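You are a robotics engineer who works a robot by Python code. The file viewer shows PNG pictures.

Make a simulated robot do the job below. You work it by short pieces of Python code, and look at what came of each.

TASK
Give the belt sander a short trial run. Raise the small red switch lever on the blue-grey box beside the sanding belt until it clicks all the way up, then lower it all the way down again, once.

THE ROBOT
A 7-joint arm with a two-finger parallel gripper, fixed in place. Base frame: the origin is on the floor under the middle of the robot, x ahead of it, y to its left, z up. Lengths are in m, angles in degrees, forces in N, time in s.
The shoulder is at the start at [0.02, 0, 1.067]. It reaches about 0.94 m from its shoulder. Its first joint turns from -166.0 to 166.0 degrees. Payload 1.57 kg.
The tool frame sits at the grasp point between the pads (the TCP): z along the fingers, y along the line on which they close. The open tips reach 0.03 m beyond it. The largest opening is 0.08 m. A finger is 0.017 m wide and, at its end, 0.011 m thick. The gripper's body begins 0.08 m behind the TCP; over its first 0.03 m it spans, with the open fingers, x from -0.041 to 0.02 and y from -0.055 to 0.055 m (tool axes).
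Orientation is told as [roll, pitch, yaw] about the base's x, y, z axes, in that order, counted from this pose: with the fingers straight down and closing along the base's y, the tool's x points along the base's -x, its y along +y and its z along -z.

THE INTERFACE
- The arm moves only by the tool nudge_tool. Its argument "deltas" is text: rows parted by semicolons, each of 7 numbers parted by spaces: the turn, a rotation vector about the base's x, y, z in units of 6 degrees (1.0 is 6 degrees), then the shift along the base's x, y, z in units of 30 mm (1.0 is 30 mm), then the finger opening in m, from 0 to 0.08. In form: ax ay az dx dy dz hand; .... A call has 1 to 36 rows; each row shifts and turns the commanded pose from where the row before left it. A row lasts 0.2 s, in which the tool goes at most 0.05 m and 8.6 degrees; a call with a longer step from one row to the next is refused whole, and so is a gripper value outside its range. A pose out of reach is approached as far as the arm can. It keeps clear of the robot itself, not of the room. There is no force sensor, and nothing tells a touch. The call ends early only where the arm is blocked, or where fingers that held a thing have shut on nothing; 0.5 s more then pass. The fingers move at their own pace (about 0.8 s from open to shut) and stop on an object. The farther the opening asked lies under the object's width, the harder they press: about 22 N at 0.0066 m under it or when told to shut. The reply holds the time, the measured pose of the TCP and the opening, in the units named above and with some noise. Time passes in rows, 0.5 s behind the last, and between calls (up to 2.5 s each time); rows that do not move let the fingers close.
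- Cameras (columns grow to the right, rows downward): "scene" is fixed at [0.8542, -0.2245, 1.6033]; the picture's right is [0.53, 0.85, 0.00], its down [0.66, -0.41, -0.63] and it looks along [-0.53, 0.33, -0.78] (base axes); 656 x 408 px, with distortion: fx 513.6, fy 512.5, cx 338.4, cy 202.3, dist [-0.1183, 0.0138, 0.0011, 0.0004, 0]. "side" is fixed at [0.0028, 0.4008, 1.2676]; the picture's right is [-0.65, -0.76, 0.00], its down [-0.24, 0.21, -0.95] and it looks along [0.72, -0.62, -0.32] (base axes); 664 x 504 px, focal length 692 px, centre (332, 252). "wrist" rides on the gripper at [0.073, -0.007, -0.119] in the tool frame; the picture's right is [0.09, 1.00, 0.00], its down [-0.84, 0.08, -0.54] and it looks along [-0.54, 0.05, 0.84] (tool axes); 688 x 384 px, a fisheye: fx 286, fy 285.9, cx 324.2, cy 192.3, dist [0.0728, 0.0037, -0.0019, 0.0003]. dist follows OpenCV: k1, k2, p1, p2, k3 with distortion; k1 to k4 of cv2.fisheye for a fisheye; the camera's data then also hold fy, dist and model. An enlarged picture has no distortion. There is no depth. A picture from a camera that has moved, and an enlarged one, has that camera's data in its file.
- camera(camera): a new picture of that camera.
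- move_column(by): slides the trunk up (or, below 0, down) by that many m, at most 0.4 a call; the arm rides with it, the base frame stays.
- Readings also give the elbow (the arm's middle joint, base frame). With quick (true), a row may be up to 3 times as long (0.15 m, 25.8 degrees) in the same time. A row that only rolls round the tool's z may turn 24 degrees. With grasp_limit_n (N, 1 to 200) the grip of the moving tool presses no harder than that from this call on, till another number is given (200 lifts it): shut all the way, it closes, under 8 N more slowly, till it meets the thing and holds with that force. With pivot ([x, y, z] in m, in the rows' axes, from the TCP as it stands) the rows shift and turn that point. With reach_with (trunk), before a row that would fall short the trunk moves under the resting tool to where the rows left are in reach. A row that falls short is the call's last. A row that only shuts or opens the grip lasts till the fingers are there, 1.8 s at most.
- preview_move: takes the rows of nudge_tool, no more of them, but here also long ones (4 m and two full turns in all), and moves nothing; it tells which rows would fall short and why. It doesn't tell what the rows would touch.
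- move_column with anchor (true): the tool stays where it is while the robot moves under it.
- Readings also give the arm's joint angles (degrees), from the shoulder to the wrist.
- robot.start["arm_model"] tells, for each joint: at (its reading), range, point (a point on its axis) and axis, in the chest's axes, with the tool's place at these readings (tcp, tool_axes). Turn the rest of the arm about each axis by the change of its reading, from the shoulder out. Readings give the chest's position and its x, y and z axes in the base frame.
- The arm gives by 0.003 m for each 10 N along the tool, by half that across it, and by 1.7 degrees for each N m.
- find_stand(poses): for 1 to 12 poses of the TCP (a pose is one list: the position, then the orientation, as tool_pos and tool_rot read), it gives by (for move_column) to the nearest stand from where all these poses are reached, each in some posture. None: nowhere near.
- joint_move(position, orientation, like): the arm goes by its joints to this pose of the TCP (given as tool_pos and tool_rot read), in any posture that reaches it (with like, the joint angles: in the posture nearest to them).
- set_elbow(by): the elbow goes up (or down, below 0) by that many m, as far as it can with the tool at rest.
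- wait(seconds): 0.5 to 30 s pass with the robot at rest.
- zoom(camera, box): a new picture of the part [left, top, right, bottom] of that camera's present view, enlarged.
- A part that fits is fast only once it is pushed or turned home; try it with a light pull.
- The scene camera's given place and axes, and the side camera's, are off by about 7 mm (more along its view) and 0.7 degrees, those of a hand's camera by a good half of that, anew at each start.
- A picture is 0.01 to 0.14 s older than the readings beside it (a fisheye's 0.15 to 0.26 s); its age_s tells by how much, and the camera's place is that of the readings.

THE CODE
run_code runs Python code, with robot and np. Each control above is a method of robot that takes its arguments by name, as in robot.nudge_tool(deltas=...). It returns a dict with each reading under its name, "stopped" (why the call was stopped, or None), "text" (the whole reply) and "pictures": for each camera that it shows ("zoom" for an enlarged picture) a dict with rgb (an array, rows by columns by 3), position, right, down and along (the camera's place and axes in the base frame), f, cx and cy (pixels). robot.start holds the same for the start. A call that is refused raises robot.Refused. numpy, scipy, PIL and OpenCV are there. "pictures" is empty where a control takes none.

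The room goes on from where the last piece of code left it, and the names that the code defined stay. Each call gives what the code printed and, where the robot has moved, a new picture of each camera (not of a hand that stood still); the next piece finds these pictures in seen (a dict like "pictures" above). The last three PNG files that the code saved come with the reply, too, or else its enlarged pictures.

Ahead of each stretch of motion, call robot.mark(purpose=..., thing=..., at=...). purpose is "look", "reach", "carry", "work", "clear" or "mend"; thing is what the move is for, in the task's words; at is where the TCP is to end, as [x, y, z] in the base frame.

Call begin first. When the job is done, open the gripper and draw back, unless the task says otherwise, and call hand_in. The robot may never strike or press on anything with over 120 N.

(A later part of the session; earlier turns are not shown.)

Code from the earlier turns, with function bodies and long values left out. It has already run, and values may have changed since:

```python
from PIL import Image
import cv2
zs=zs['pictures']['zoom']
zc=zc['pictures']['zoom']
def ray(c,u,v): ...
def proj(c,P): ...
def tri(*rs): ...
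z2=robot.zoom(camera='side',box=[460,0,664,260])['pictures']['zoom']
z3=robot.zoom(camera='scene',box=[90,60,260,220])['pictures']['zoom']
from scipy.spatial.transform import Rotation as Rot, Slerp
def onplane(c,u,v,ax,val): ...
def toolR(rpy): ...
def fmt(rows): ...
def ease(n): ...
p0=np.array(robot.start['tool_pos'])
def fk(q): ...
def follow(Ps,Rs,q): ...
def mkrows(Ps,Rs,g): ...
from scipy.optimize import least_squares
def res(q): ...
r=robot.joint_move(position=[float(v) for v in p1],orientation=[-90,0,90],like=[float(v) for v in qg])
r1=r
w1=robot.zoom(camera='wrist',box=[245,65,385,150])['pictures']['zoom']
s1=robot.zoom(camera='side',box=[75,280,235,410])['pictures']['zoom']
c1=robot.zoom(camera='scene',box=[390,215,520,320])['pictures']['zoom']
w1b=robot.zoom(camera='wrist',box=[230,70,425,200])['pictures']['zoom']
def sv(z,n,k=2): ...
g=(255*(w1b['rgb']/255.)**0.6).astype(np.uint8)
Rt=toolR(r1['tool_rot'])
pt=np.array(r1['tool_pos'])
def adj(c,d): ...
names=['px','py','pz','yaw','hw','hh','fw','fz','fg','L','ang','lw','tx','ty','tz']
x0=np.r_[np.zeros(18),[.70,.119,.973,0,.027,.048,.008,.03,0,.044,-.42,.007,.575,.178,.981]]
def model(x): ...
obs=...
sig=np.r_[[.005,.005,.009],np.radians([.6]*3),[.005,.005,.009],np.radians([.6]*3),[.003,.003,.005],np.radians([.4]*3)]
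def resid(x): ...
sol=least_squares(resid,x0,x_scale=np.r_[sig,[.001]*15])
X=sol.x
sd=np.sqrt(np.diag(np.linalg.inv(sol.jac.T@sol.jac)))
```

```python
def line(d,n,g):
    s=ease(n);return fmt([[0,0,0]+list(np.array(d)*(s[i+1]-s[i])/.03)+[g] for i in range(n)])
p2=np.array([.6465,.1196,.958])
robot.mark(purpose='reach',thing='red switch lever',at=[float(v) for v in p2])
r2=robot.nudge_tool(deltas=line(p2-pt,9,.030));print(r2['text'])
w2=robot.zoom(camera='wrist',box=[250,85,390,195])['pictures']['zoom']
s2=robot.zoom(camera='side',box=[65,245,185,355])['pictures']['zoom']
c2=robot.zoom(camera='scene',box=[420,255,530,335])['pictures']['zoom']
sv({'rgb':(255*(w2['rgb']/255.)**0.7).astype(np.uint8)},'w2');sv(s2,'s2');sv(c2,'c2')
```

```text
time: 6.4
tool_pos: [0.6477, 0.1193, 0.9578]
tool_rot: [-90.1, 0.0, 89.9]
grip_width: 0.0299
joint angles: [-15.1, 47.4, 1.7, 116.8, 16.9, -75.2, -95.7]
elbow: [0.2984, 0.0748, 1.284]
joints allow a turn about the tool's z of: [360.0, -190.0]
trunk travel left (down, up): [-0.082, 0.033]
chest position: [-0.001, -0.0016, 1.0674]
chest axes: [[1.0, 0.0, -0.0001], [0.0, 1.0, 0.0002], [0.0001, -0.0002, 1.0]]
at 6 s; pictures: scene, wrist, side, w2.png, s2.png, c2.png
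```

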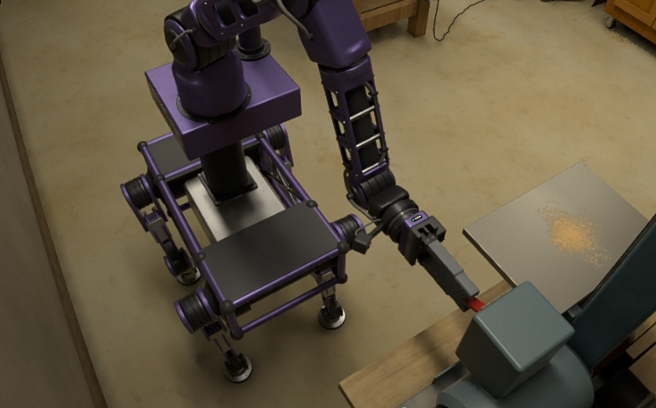

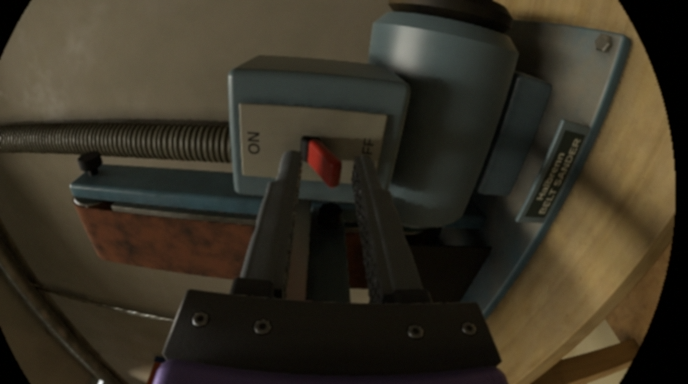

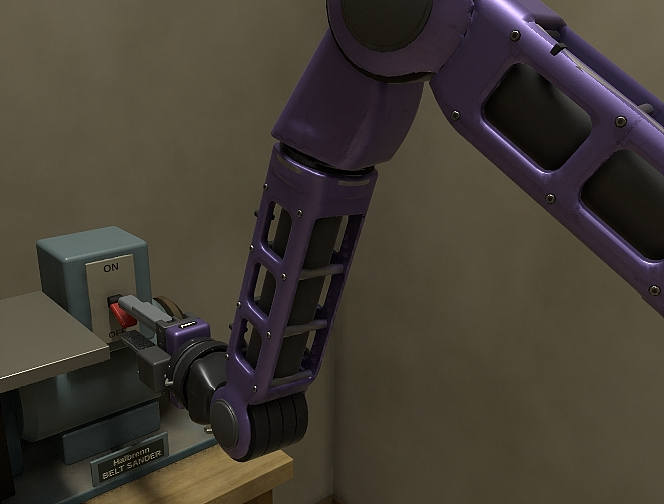

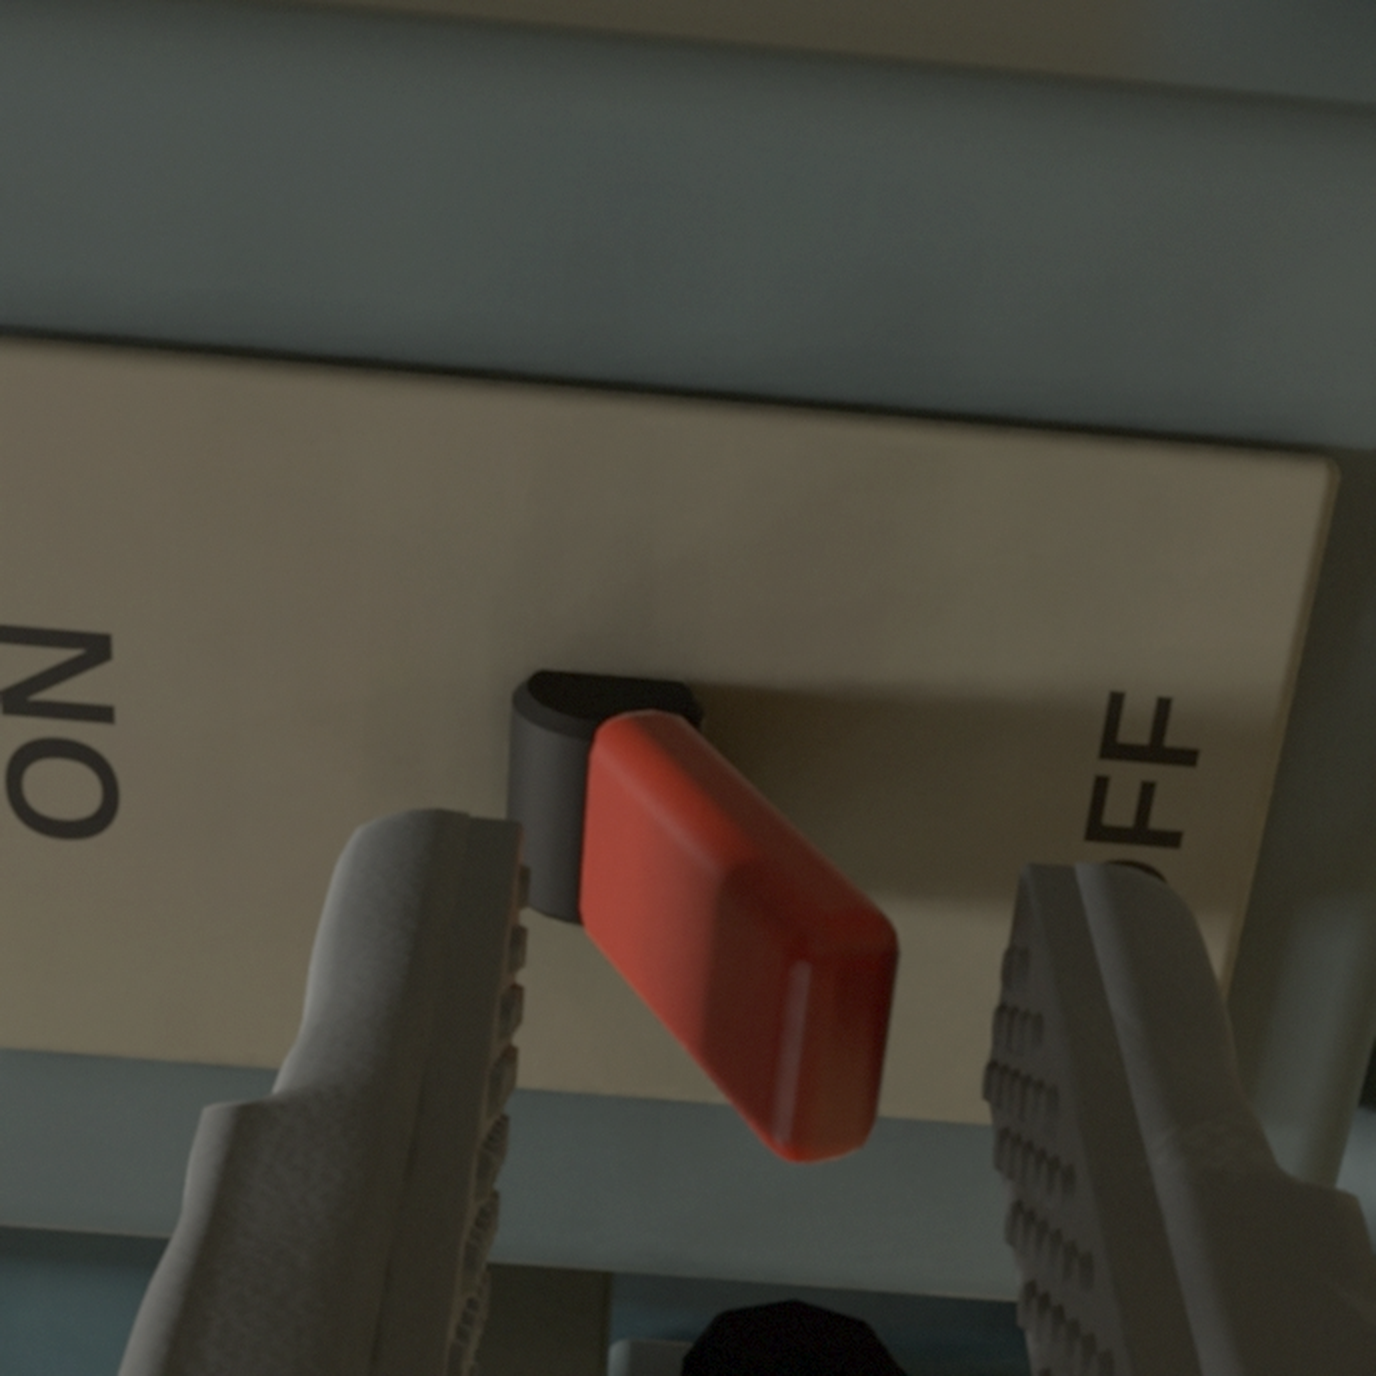

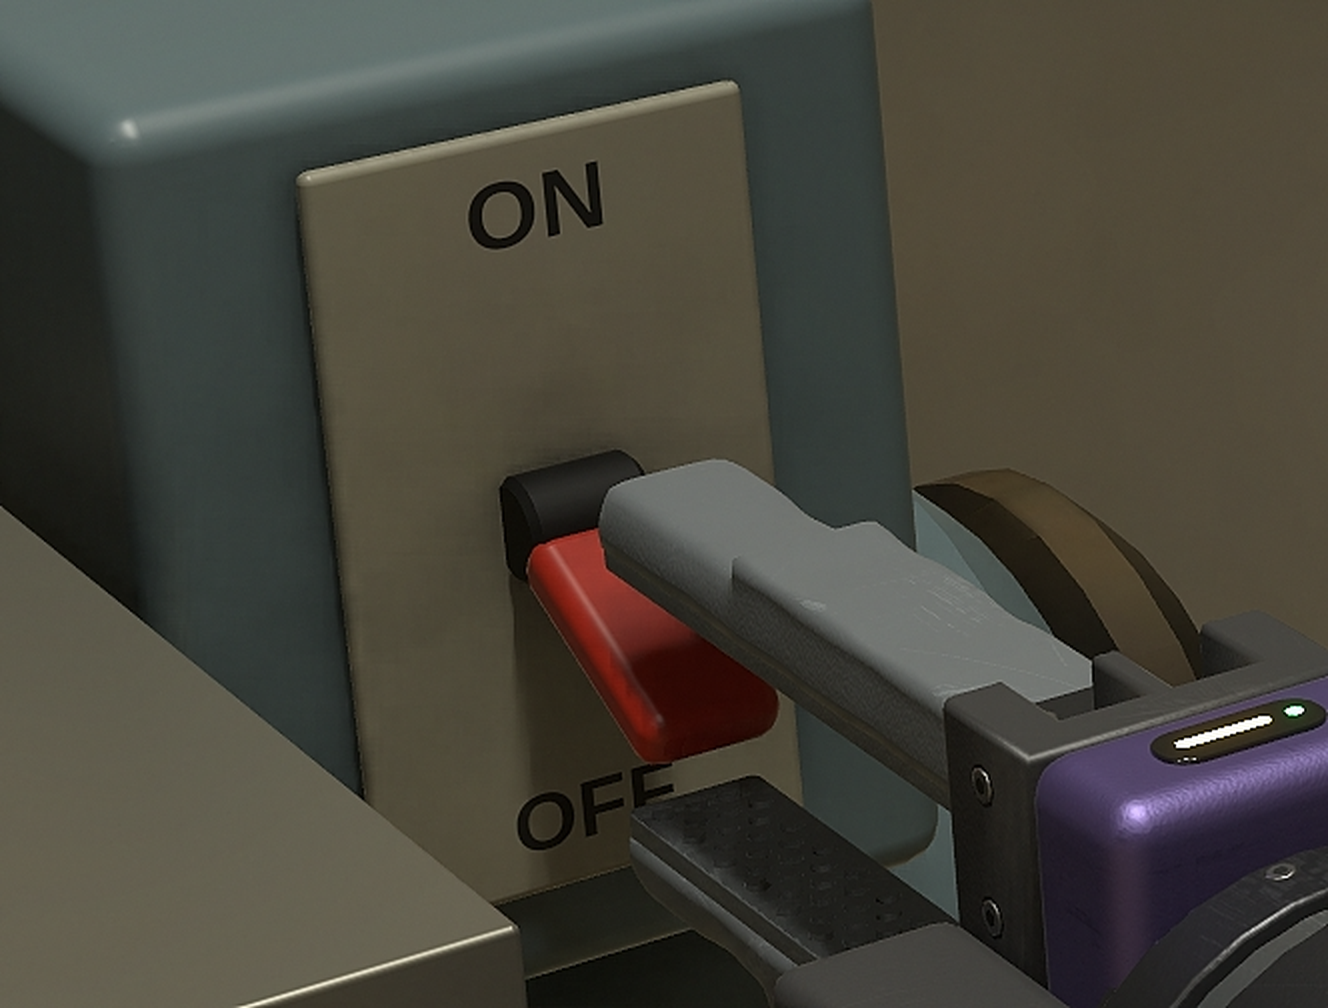

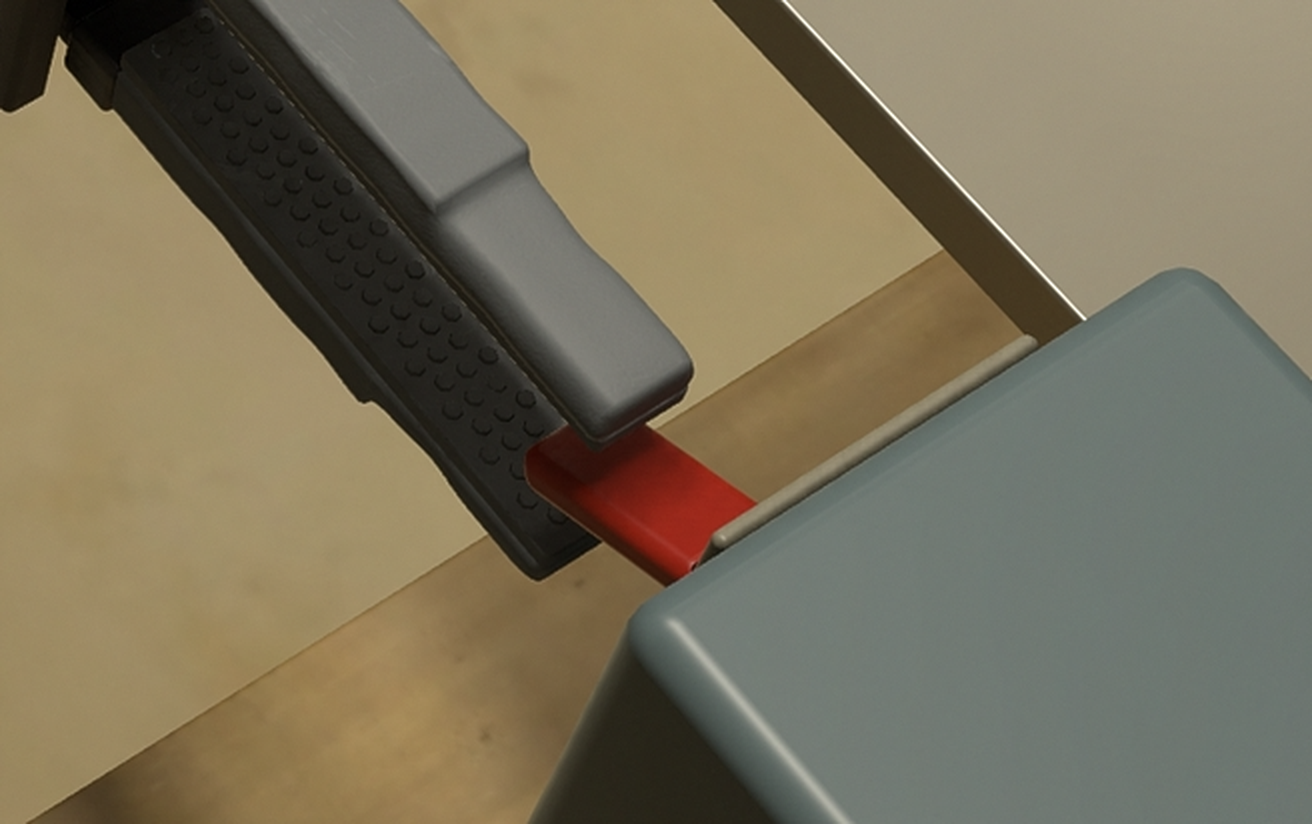

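```python
def path(D,g): return fmt([[0,0,0]+list((D[i+1]-D[i])/.03)+[g] for i in range(len(D)-1)])
s=ease(9);dz=s*.0365
dx=np.interp(dz,[0,.007,.012,.018,.025,.0365],[0,0,-.0018,-.0032,-.0038,-.0028])
robot.mark(purpose='work',thing='red switch lever',at=[.6445,.1194,.9945])
r3=robot.nudge_tool(deltas=path(np.c_[dx,0*dx,dz],.030));print(r3['text'])
w3=robot.zoom(camera='wrist',box=[270,85,410,195])['pictures']['zoom']
s3=robot.zoom(camera='side',box=[65,245,185,355])['pictures']['zoom']
sv({'rgb':(255*(w3['rgb']/255.)**0.7).astype(np.uint8)},'w3');sv(s3,'s3')
```

```text
time: 8.5
tool_pos: [0.644, 0.1187, 0.9935]
tool_rot: [-90.2, -0.2, 90.1]
grip_width: 0.0299
joint angles: [-15.4, 41.8, 1.5, 118.8, 17.4, -71.9, -96.6]
elbow: [0.2746, 0.073, 1.3079]
joints allow a turn about the tool's z of: [360.0, -200.0]
trunk travel left (down, up): [-0.082, 0.033]
chest position: [-0.001, -0.0014, 1.0674]
chest axes: [[1.0, 0.0, 0.0], [0.0, 1.0, 0.0], [0.0, 0.0, 1.0]]
at 9 s; pictures: scene, wrist, side, w3.png, s3.png
```

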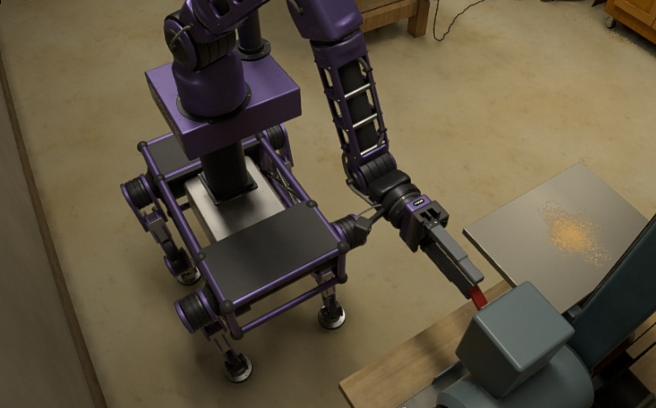

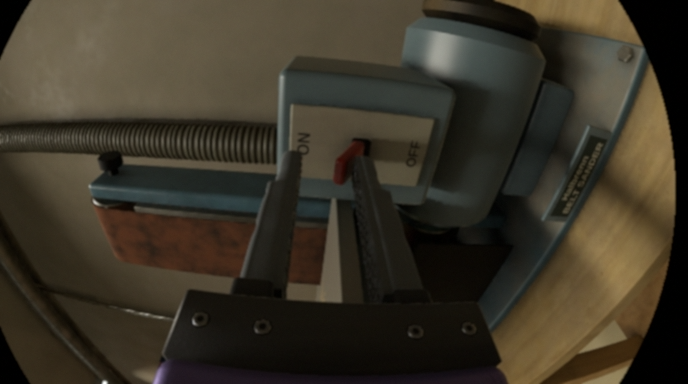

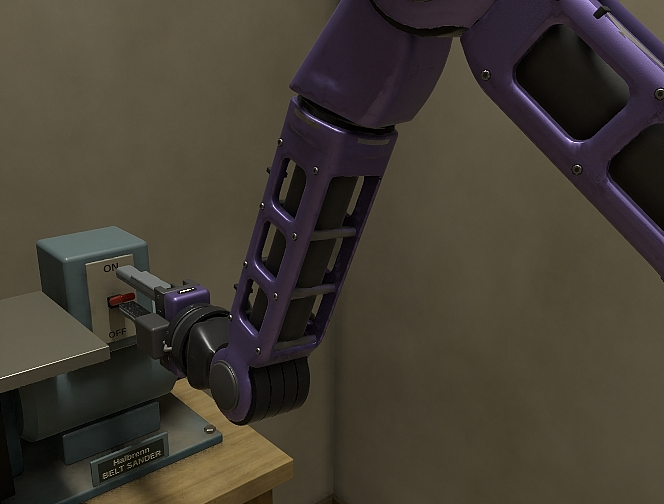

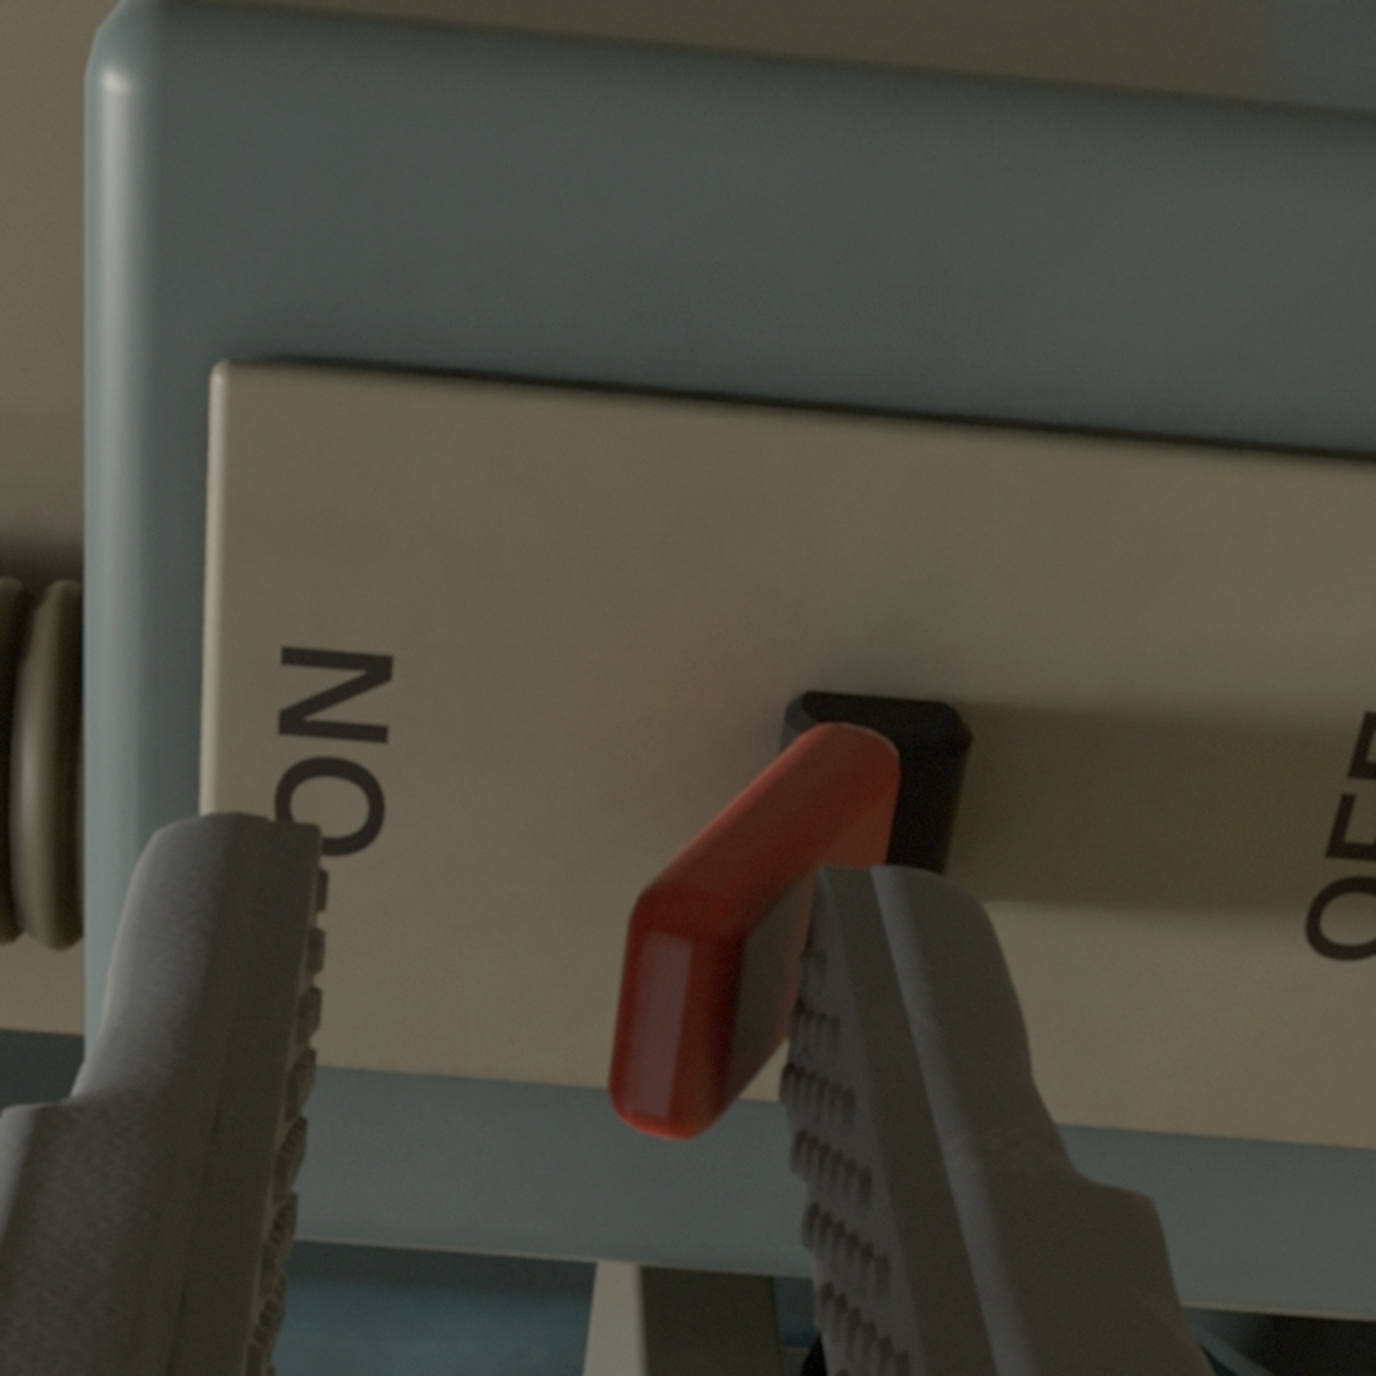

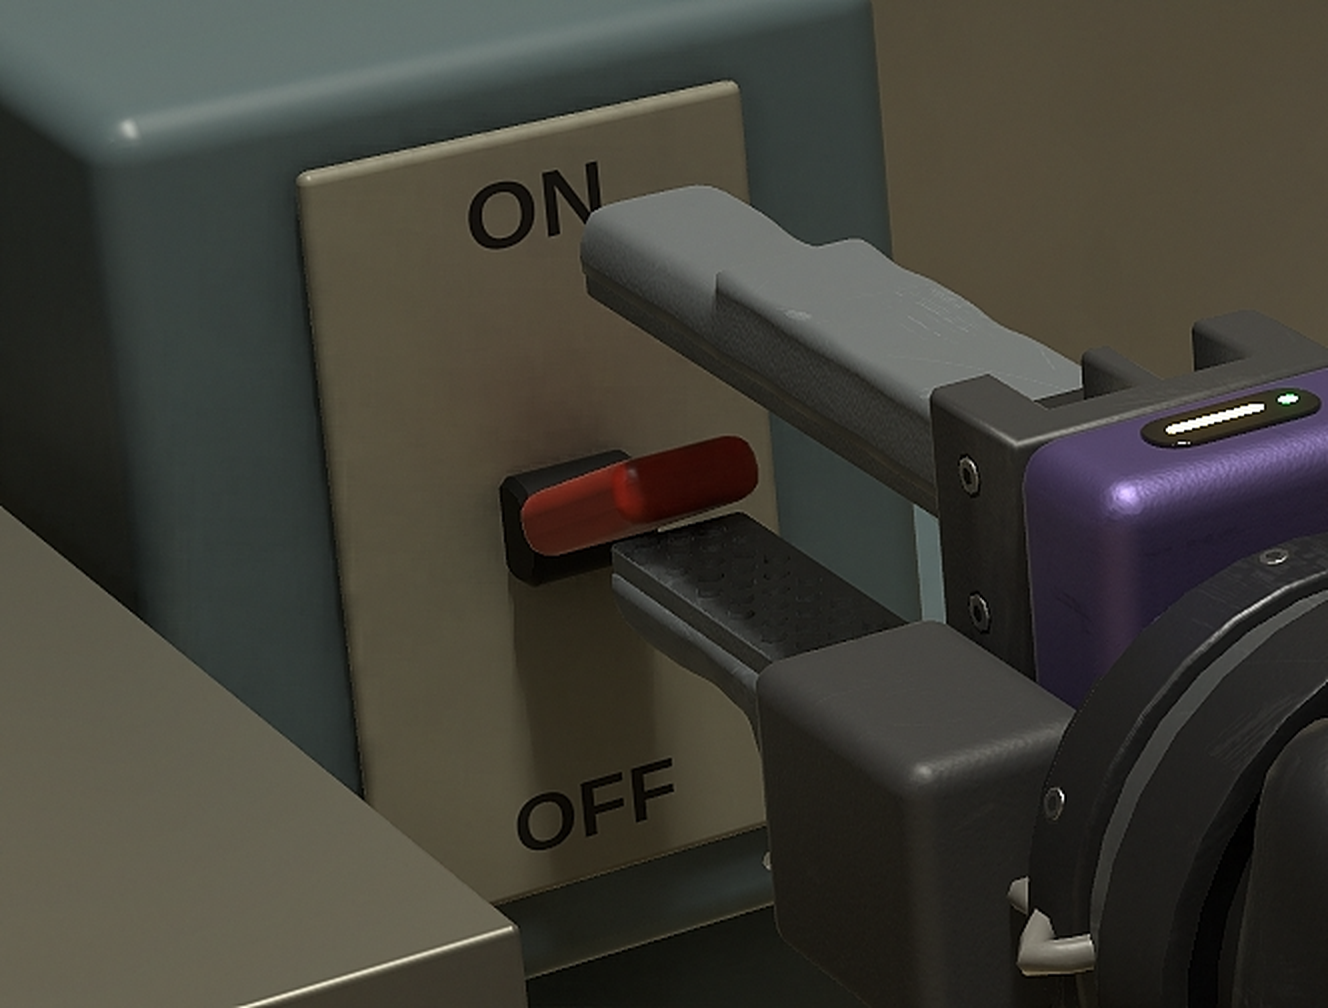

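```python
m,D=model(X)
def redmask(z):
    a=z['rgb'].astype(float);a=cv2.GaussianBlur(a,(0,0),.7)
    M=((a[...,0]>1.75*a[...,1])&(a[...,0]>30)).astype(np.uint8)
    n,l,st,_=cv2.connectedComponentsWithStats(M);return (l==1+st[1:,4].argmax())
th=np.linspace(0,2*np.pi,48,endpoint=False);U=np.c_[np.cos(th),np.sin(th)]
def sup(z):
    v,u=np.nonzero(redmask(z));return (np.c_[u,v]@U.T).max(0)+.5
rng=np.random.default_rng(0);sp=rng.normal(size=(200,3));sp/=np.linalg.norm(sp,axis=1)[:,None]
def lever(C,a,L0,L,w,t,rr):
    c=np.array([[-l,sy*(w-rr),sz*(t-rr)] for l in(L0+rr,L-rr) for sy in(-1,1) for sz in(-1,1)])
    Pn=(c[:,None]+rr*sp[None]).reshape(-1,3)
    return C+Pn@Rot.from_euler('y',a).as_matrix().T
views=[(adj(zs,X[:6]),sup(zs),0),(adj(w1b,X[12:18]),sup(w1b),0),(adj(w2,X[12:18]),sup(w2),0),(adj(s3,X[:6]),sup(s3),1),(adj(w3,X[12:18]),sup(w3),1)]
off=[np.zeros(2),np.zeros(2),np.array([1337,460])/2-proj(views[2][0],D['BR'])[0],np.zeros(2),np.array([217,364])/2-proj(views[4][0],D['TR'])[0]];print(off)
def rs(x):
    o=[]
    for (c,h,k),of in zip(views,off):o+=list(((proj(c,lever(x[:3],x[3+k],*x[5:]))+of)@U.T).max(0)-h)
    return np.array(o)
so=least_squares(rs,[.705,.1194,.9708,-.4,.4,.005,.042,.009,.0035,.002],x_scale=[.001]*3+[.02]*2+[.001]*5,loss='soft_l1')
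print(so.x,np.degrees(so.x[3:5]),so.fun.std())
C=so.x[:3];a=so.x[4]
ft=tri(ray(views[3][0],742/2,512/2),ray(views[4][0],*(np.array([820,868])/2-off[4])));print(ft)
nrm=np.array([np.sin(a),0,np.cos(a)]);print('gap finger-lever',-(ft[0]-C)@nrm-so.x[8])
```

```text
[array([0., 0.]), array([0., 0.]), array([-3.0809,  1.4979]), array([0., 0.]), array([-7.8734, -2.9942])]
[ 0.702   0.1195  0.971  -0.4343  0.4272  0.0042  0.0401  0.0088  0.0039
  0.0027] [-24.8809  24.4771] 1.3402447479318194
(array([0.6724, 0.1108, 0.9783]), [np.float64(0.0), np.float64(0.0)])
gap finger-lever 0.0017934270842564727
at 9 s; pictures: none, as the robot has not moved
```

```python
s=ease(10);dz=s*.046
dx=np.interp(dz,[0,.016,.023,.029,.036,.046],[0,.004,.0018,.0005,0,.0008])
robot.mark(purpose='work',thing='red switch lever',at=[.645,.119,.948])
r4=robot.nudge_tool(deltas=path(np.c_[dx,0*dx,-dz],.030));print(r4['text'])
w4=robot.zoom(camera='wrist',box=[240,85,380,195])['pictures']['zoom']
s4=robot.zoom(camera='side',box=[65,245,185,355])['pictures']['zoom']
sv({'rgb':(255*(w4['rgb']/255.)**0.7).astype(np.uint8)},'w4',1);sv(s4,'s4')
for z in(zs,s4):
    v,u=np.nonzero(redmask(z));print('lowest red row',v.max(),'left',u.min())
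```

```text
time: 11.1
tool_pos: [0.6453, 0.1197, 0.9484]
tool_rot: [-90.2, -0.2, 90.1]
grip_width: 0.0299
joint angles: [-15.7, 48.8, 1.0, 116.6, 16.9, -76.3, -94.9]
elbow: [0.3023, 0.0825, 1.2774]
joints allow a turn about the tool's z of: [360.0, -190.0]
trunk travel left (down, up): [-0.082, 0.033]
chest position: [-0.001, -0.0014, 1.0674]
chest axes: [[1.0, 0.0, 0.0], [0.0, 1.0, 0.0], [0.0, 0.0, 1.0]]
lowest red row 382 left 264
lowest red row 381 left 263
at 11 s; pictures: scene, wrist, side, w4.png, s4.png
```

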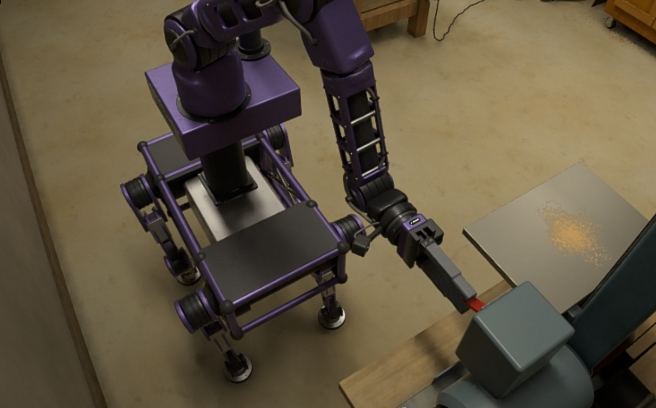

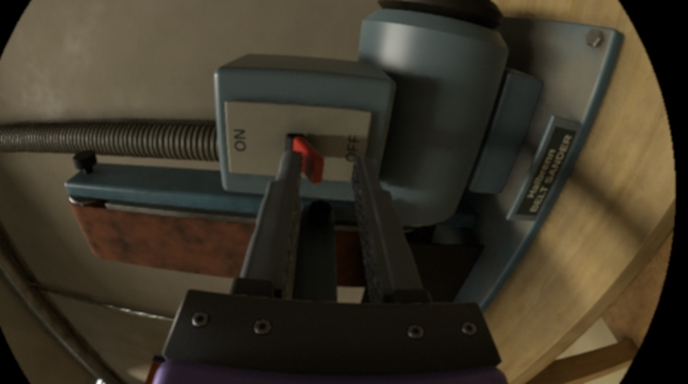

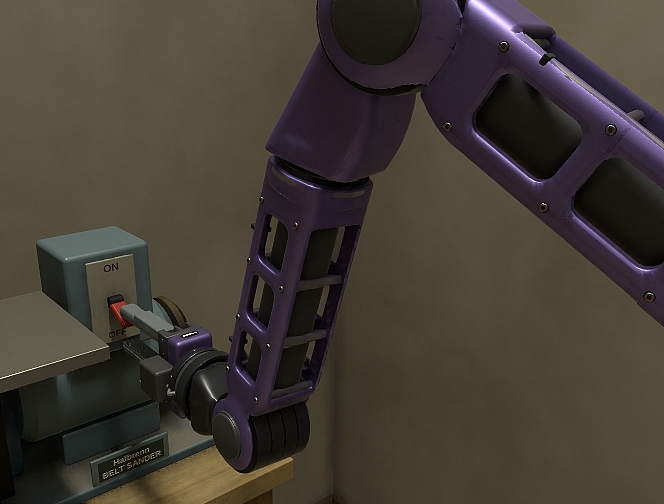

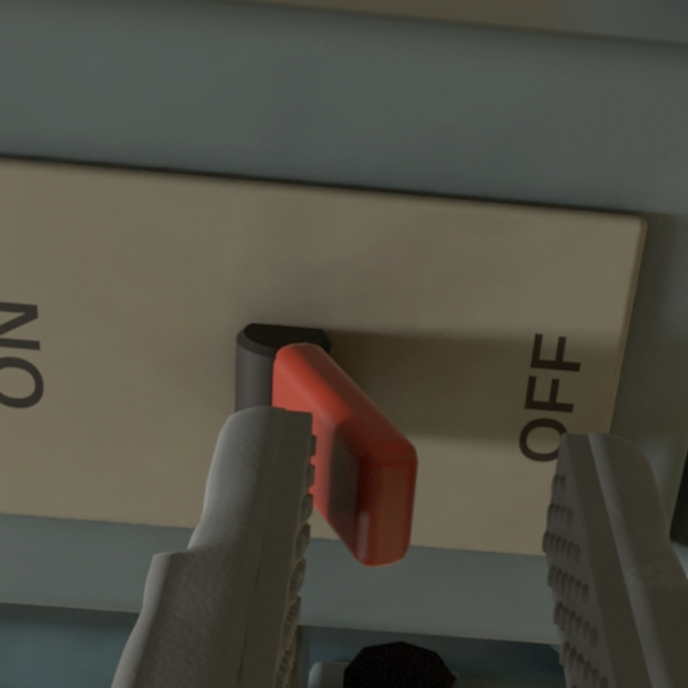

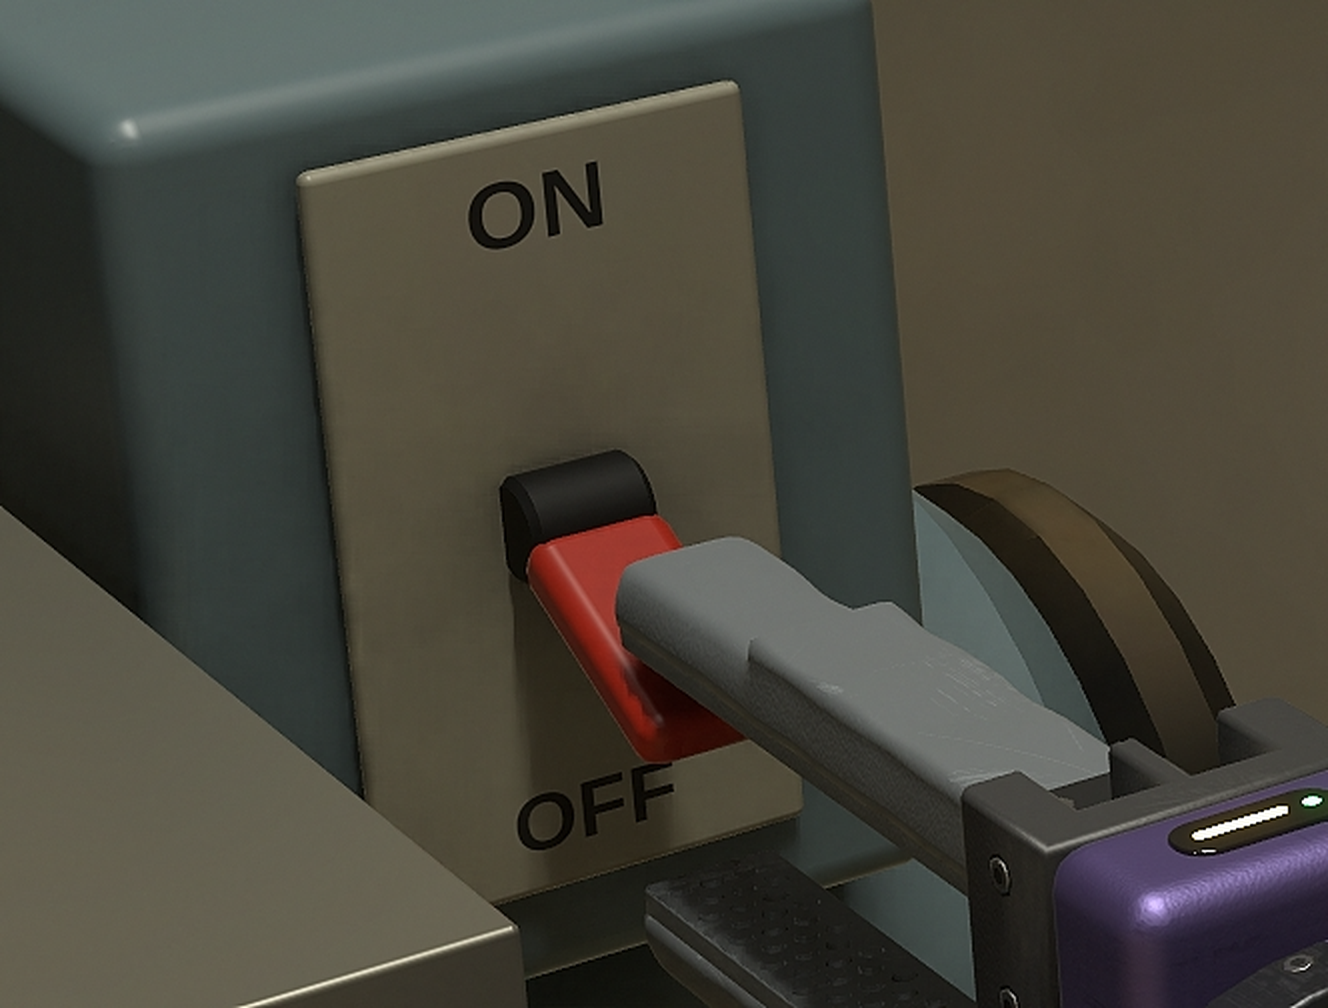

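```python
s=ease(8);d=np.array([-.125,0,.01])
rows=fmt([[0,0,0]+list(d*(s[i+1]-s[i])/.03)+[.03 if i<2 else .08] for i in range(8)])
pv=robot.preview_move(deltas=rows)['text'];print(pv);assert 'every row is in reach' in pv
robot.mark(purpose='clear',thing='red switch lever',at=[.52,.12,.958])
r5=robot.nudge_tool(deltas=rows);print(r5['text'])
s5=robot.zoom(camera='side',box=[65,245,185,355])['pictures']['zoom'];sv(s5,'s5',1)
for z in(zs,s5):
    v,u=np.nonzero(redmask(z));print(u.mean().round(1),v.mean().round(1),v.max())
```

```text
every row is in reach
time: 15.3
tool_pos: [0.5198, 0.1197, 0.959]
tool_rot: [-90.1, 0.0, 90.0]
grip_width: 0.08
joint angles: [-19.4, 42.5, 4.2, 138.5, 22.4, -92.1, -92.2]
elbow: [0.2721, 0.0914, 1.3108]
joints allow a turn about the tool's z of: [360.0, -190.0]
trunk travel left (down, up): [-0.082, 0.033]
chest position: [-0.001, -0.0014, 1.0679]
chest axes: [[1.0, 0.0, 0.0], [0.0, 1.0, 0.0], [0.0, 0.0, 1.0]]
326.2 318.5 382
326.2 318.4 381
at 15 s; pictures: scene, wrist, side, s5.png
```

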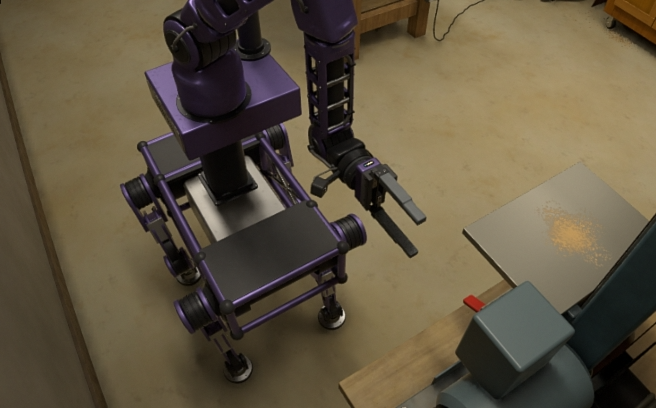

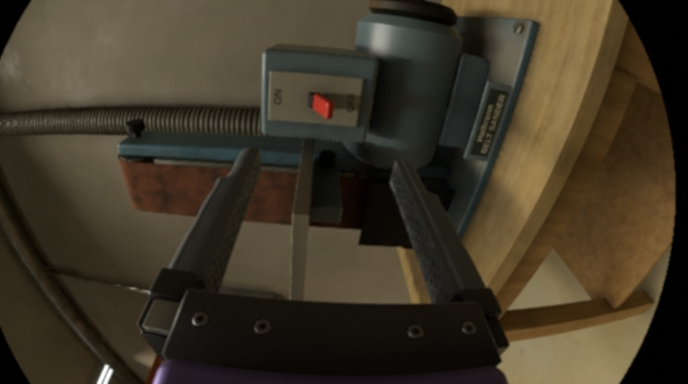

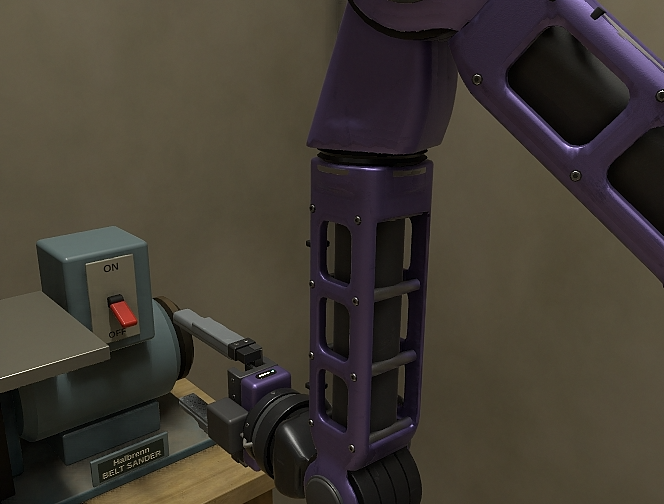

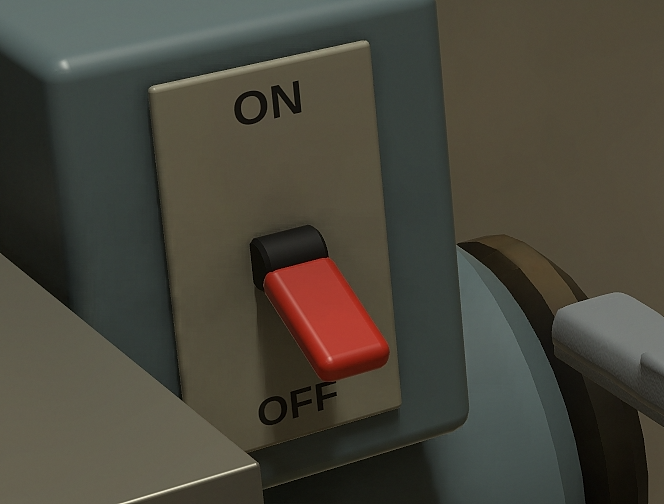

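Request:
hand_in()

```text
Handed in.
```

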